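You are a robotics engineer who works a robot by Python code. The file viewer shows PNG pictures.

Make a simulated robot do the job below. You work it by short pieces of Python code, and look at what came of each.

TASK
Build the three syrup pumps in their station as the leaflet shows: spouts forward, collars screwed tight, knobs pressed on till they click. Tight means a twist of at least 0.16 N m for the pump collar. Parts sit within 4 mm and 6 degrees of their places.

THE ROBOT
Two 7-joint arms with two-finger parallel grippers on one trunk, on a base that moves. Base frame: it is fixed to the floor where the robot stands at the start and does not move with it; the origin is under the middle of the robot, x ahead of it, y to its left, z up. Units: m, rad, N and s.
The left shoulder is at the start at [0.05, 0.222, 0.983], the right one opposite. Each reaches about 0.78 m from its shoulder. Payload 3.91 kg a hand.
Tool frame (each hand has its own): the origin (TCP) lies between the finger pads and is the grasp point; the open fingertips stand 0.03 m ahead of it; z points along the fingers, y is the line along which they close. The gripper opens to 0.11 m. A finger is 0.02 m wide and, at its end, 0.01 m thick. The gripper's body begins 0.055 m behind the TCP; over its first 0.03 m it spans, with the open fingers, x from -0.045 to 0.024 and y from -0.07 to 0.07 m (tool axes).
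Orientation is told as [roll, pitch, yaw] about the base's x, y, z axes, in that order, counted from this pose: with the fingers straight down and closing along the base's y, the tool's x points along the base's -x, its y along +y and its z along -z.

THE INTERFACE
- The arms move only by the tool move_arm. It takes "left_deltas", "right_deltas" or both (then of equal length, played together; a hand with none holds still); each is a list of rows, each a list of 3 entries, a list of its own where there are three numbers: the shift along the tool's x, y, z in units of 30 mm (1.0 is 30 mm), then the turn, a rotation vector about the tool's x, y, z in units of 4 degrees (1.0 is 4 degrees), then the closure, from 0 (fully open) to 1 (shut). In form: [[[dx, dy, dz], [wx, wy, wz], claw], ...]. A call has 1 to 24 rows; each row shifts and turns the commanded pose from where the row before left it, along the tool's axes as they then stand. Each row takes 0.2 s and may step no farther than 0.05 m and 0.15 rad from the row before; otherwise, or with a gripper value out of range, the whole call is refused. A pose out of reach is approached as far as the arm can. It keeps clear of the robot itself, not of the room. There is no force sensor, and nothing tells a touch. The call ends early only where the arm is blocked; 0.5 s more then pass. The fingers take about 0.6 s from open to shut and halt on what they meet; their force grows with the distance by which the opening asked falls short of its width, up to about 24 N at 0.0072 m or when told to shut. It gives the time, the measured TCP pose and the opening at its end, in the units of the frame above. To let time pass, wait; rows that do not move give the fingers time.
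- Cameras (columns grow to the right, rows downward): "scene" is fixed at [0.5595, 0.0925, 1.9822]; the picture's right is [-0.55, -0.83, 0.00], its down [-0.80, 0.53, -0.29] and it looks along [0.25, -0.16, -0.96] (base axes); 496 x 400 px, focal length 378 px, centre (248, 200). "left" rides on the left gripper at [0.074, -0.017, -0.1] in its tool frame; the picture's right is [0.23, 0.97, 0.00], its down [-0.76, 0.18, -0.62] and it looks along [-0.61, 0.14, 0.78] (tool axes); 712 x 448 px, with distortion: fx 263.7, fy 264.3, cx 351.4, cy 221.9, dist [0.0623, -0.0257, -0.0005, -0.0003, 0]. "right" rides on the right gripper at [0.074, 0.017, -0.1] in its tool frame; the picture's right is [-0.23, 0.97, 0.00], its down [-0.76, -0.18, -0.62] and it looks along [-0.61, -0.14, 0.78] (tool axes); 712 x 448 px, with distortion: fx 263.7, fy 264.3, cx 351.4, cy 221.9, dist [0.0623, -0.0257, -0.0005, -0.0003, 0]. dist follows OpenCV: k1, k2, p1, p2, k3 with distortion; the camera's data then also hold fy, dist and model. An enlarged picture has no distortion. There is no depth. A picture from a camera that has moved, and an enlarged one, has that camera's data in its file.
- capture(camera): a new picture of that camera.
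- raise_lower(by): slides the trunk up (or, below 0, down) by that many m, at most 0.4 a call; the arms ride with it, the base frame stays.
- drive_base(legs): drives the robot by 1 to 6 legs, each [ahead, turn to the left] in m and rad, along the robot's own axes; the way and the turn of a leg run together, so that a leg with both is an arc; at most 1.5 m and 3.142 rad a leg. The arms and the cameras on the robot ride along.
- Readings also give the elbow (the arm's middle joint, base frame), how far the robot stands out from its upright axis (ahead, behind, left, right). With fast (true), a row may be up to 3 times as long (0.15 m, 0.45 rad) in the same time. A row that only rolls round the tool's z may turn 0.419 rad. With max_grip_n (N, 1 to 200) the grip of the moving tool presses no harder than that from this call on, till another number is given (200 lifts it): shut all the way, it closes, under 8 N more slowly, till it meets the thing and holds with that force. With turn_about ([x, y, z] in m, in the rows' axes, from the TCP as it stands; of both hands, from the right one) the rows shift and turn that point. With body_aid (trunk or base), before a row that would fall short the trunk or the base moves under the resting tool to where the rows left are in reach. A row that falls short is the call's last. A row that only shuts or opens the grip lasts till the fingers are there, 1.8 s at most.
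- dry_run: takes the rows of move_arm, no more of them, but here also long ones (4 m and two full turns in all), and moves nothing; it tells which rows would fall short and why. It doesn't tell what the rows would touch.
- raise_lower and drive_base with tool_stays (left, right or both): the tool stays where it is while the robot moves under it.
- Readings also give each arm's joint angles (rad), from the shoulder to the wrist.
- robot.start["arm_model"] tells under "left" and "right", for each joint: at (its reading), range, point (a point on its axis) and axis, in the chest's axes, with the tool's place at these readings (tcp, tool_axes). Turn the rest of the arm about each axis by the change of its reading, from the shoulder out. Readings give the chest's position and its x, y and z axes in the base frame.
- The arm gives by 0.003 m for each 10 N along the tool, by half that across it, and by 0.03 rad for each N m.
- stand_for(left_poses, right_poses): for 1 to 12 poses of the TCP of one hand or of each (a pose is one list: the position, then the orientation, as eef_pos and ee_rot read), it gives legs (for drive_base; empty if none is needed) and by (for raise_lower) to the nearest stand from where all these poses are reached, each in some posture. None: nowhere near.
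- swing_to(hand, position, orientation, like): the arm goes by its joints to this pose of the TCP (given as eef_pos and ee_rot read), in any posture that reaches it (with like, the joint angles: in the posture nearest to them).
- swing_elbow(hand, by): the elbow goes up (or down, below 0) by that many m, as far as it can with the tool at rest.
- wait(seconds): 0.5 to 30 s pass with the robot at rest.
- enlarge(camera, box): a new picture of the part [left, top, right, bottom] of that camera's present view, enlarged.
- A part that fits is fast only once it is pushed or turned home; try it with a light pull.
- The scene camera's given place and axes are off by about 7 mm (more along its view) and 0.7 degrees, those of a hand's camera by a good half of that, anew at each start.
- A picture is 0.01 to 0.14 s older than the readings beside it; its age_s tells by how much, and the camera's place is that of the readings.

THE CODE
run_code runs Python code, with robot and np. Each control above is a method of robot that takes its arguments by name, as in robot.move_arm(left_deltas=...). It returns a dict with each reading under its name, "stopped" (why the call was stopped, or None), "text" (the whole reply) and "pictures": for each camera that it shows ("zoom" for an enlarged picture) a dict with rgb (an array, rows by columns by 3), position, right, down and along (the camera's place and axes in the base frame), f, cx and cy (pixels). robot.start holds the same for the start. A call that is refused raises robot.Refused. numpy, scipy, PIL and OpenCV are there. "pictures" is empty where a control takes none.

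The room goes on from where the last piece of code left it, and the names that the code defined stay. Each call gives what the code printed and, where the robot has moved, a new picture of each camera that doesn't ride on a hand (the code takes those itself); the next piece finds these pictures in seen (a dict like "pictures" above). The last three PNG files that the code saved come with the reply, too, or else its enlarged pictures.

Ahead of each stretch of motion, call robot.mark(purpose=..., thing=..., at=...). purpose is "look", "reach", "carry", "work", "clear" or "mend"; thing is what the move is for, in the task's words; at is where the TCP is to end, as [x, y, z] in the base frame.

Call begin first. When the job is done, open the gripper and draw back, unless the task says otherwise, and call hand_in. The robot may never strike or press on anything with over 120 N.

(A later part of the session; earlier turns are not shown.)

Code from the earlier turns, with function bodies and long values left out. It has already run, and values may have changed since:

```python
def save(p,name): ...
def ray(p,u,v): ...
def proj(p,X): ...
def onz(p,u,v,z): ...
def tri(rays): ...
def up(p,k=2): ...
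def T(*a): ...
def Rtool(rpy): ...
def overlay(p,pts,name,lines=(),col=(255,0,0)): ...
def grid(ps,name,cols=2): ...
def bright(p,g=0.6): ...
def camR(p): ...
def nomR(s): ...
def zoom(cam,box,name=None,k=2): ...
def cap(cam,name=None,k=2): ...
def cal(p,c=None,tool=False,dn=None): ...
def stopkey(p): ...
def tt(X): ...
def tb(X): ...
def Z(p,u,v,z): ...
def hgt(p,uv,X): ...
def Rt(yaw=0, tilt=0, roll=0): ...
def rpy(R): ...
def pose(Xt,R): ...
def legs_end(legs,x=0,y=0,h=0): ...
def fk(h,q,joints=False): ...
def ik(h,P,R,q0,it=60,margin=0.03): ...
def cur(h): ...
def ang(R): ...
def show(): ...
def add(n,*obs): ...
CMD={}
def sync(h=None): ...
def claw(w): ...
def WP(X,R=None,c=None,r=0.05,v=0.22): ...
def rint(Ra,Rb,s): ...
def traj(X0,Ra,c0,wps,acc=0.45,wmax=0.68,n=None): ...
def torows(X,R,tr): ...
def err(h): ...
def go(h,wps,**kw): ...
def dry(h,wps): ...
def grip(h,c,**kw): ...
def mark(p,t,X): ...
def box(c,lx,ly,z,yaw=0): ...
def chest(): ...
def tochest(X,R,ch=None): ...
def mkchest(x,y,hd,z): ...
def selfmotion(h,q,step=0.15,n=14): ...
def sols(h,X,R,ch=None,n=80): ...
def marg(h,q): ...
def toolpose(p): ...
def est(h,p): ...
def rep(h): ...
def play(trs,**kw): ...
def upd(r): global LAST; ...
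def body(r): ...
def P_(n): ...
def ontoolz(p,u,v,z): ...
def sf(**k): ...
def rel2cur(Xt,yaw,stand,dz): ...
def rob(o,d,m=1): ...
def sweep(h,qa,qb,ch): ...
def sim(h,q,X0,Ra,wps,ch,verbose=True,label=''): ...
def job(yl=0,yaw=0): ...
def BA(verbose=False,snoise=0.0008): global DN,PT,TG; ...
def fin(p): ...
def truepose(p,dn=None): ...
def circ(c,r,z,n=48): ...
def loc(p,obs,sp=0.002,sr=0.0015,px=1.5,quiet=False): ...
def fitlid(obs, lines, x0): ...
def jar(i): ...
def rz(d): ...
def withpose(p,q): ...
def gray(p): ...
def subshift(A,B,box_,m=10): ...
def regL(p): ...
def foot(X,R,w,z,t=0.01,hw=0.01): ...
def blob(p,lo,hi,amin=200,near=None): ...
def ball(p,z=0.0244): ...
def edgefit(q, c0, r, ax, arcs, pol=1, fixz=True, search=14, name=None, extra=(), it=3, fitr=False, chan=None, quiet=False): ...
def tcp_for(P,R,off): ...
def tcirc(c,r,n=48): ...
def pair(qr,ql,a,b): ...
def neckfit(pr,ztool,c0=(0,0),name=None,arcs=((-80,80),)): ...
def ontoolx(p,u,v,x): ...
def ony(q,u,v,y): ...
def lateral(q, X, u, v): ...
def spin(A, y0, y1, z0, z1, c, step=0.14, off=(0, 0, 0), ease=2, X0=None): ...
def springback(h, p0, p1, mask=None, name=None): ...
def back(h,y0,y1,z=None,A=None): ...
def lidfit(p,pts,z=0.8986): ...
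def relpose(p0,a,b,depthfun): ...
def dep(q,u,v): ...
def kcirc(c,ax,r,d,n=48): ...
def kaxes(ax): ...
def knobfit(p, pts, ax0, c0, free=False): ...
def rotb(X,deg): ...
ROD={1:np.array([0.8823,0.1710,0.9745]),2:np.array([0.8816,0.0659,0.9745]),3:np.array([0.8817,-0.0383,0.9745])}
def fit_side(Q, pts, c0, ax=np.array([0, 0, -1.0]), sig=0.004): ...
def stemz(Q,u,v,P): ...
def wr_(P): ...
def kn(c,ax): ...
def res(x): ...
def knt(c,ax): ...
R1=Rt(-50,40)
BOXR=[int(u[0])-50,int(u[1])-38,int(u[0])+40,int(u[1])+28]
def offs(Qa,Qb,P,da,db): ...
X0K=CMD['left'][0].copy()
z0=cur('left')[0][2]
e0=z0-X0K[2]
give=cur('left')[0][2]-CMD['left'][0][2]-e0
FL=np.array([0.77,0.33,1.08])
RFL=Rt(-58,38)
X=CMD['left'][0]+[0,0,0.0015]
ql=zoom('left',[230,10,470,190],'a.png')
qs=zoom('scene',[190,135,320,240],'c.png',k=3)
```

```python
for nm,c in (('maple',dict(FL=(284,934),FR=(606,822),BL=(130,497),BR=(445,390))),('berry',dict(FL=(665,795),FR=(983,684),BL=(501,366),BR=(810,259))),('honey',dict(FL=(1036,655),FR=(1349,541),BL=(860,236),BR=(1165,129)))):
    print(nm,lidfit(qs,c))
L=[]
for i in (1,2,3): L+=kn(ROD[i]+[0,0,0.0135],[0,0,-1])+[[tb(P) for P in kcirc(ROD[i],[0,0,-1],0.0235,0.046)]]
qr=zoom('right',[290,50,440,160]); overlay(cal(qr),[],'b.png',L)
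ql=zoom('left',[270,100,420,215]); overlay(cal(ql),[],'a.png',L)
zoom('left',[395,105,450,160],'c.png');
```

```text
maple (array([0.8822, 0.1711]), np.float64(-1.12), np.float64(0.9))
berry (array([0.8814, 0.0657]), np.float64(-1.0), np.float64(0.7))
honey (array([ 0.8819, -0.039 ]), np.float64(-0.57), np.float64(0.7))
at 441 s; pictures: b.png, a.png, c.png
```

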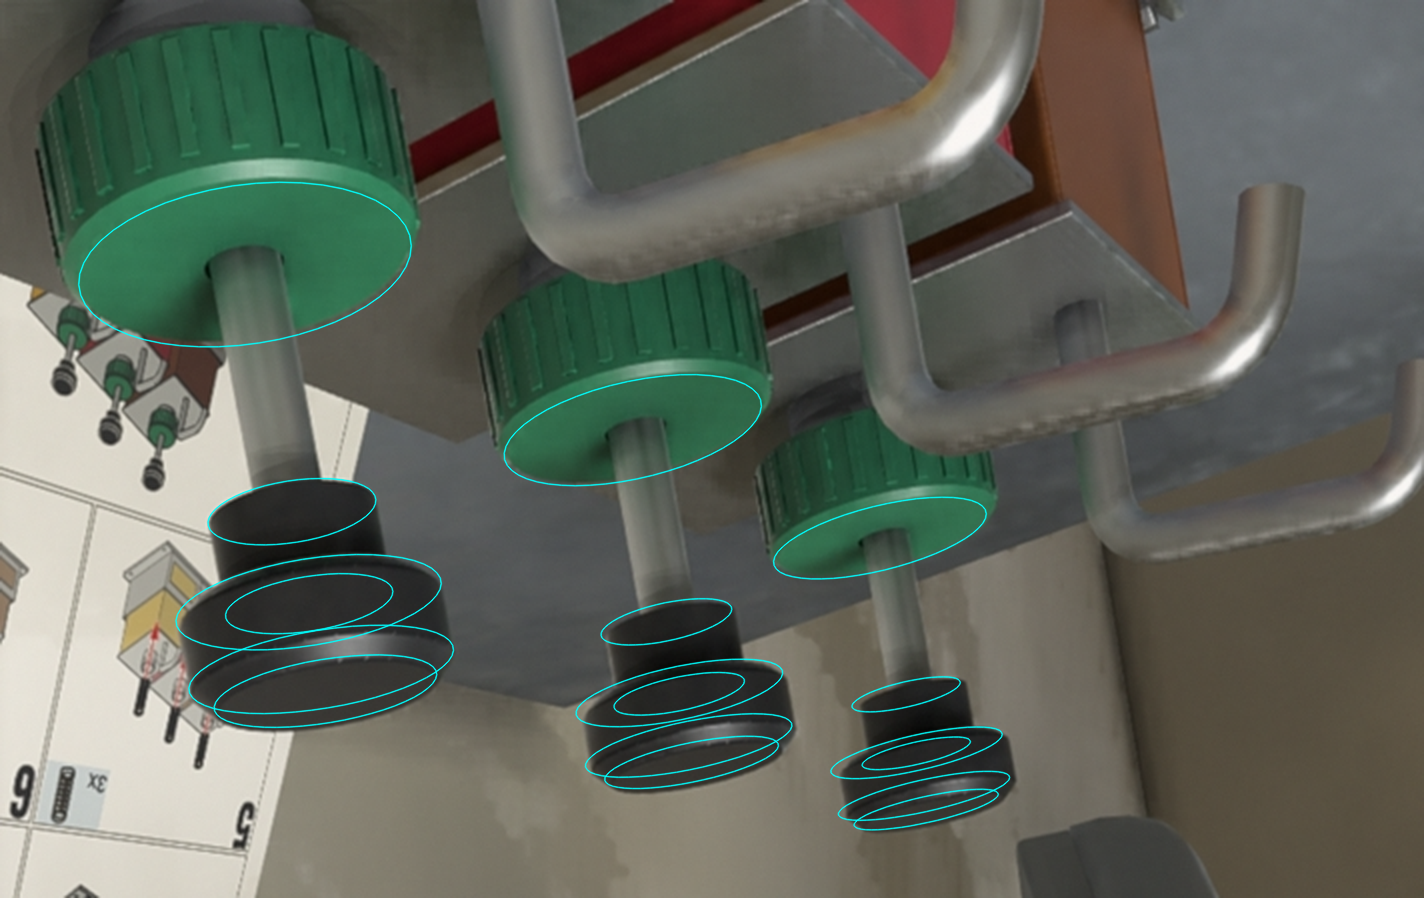

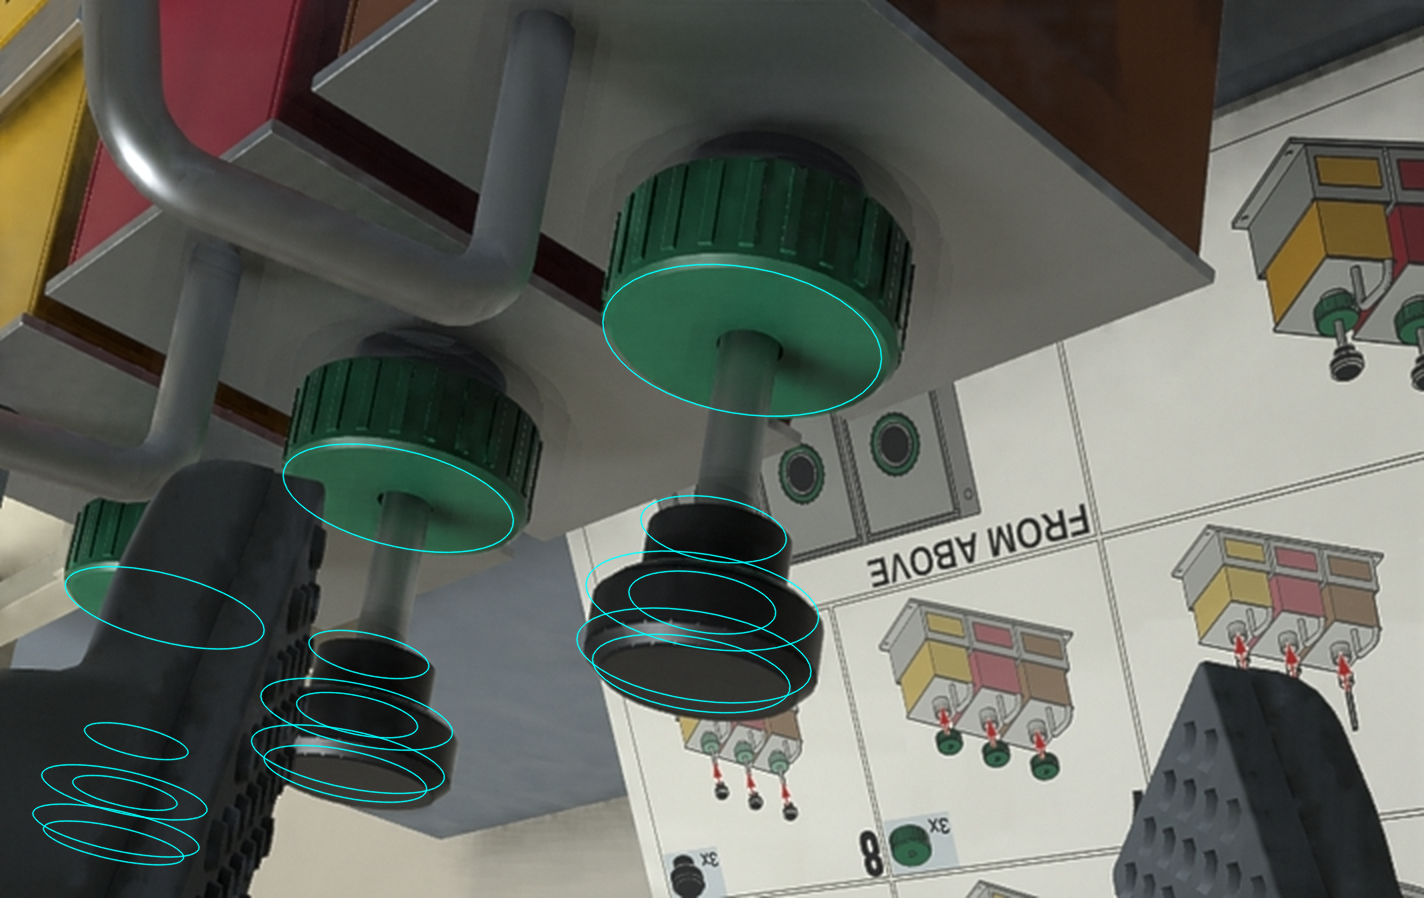

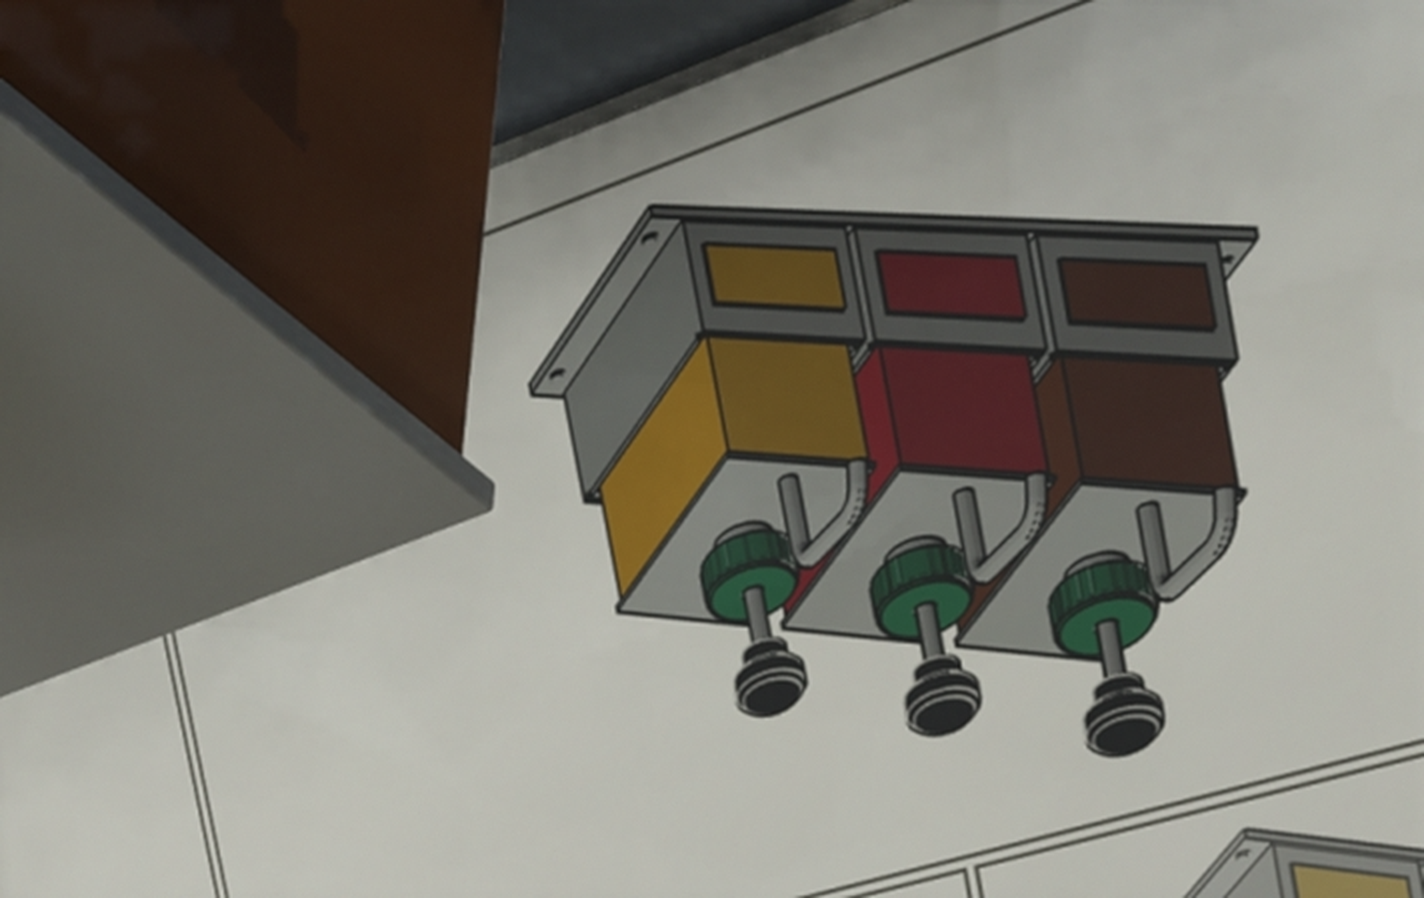

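Request:
hand_in()

```text
Handed in.
```

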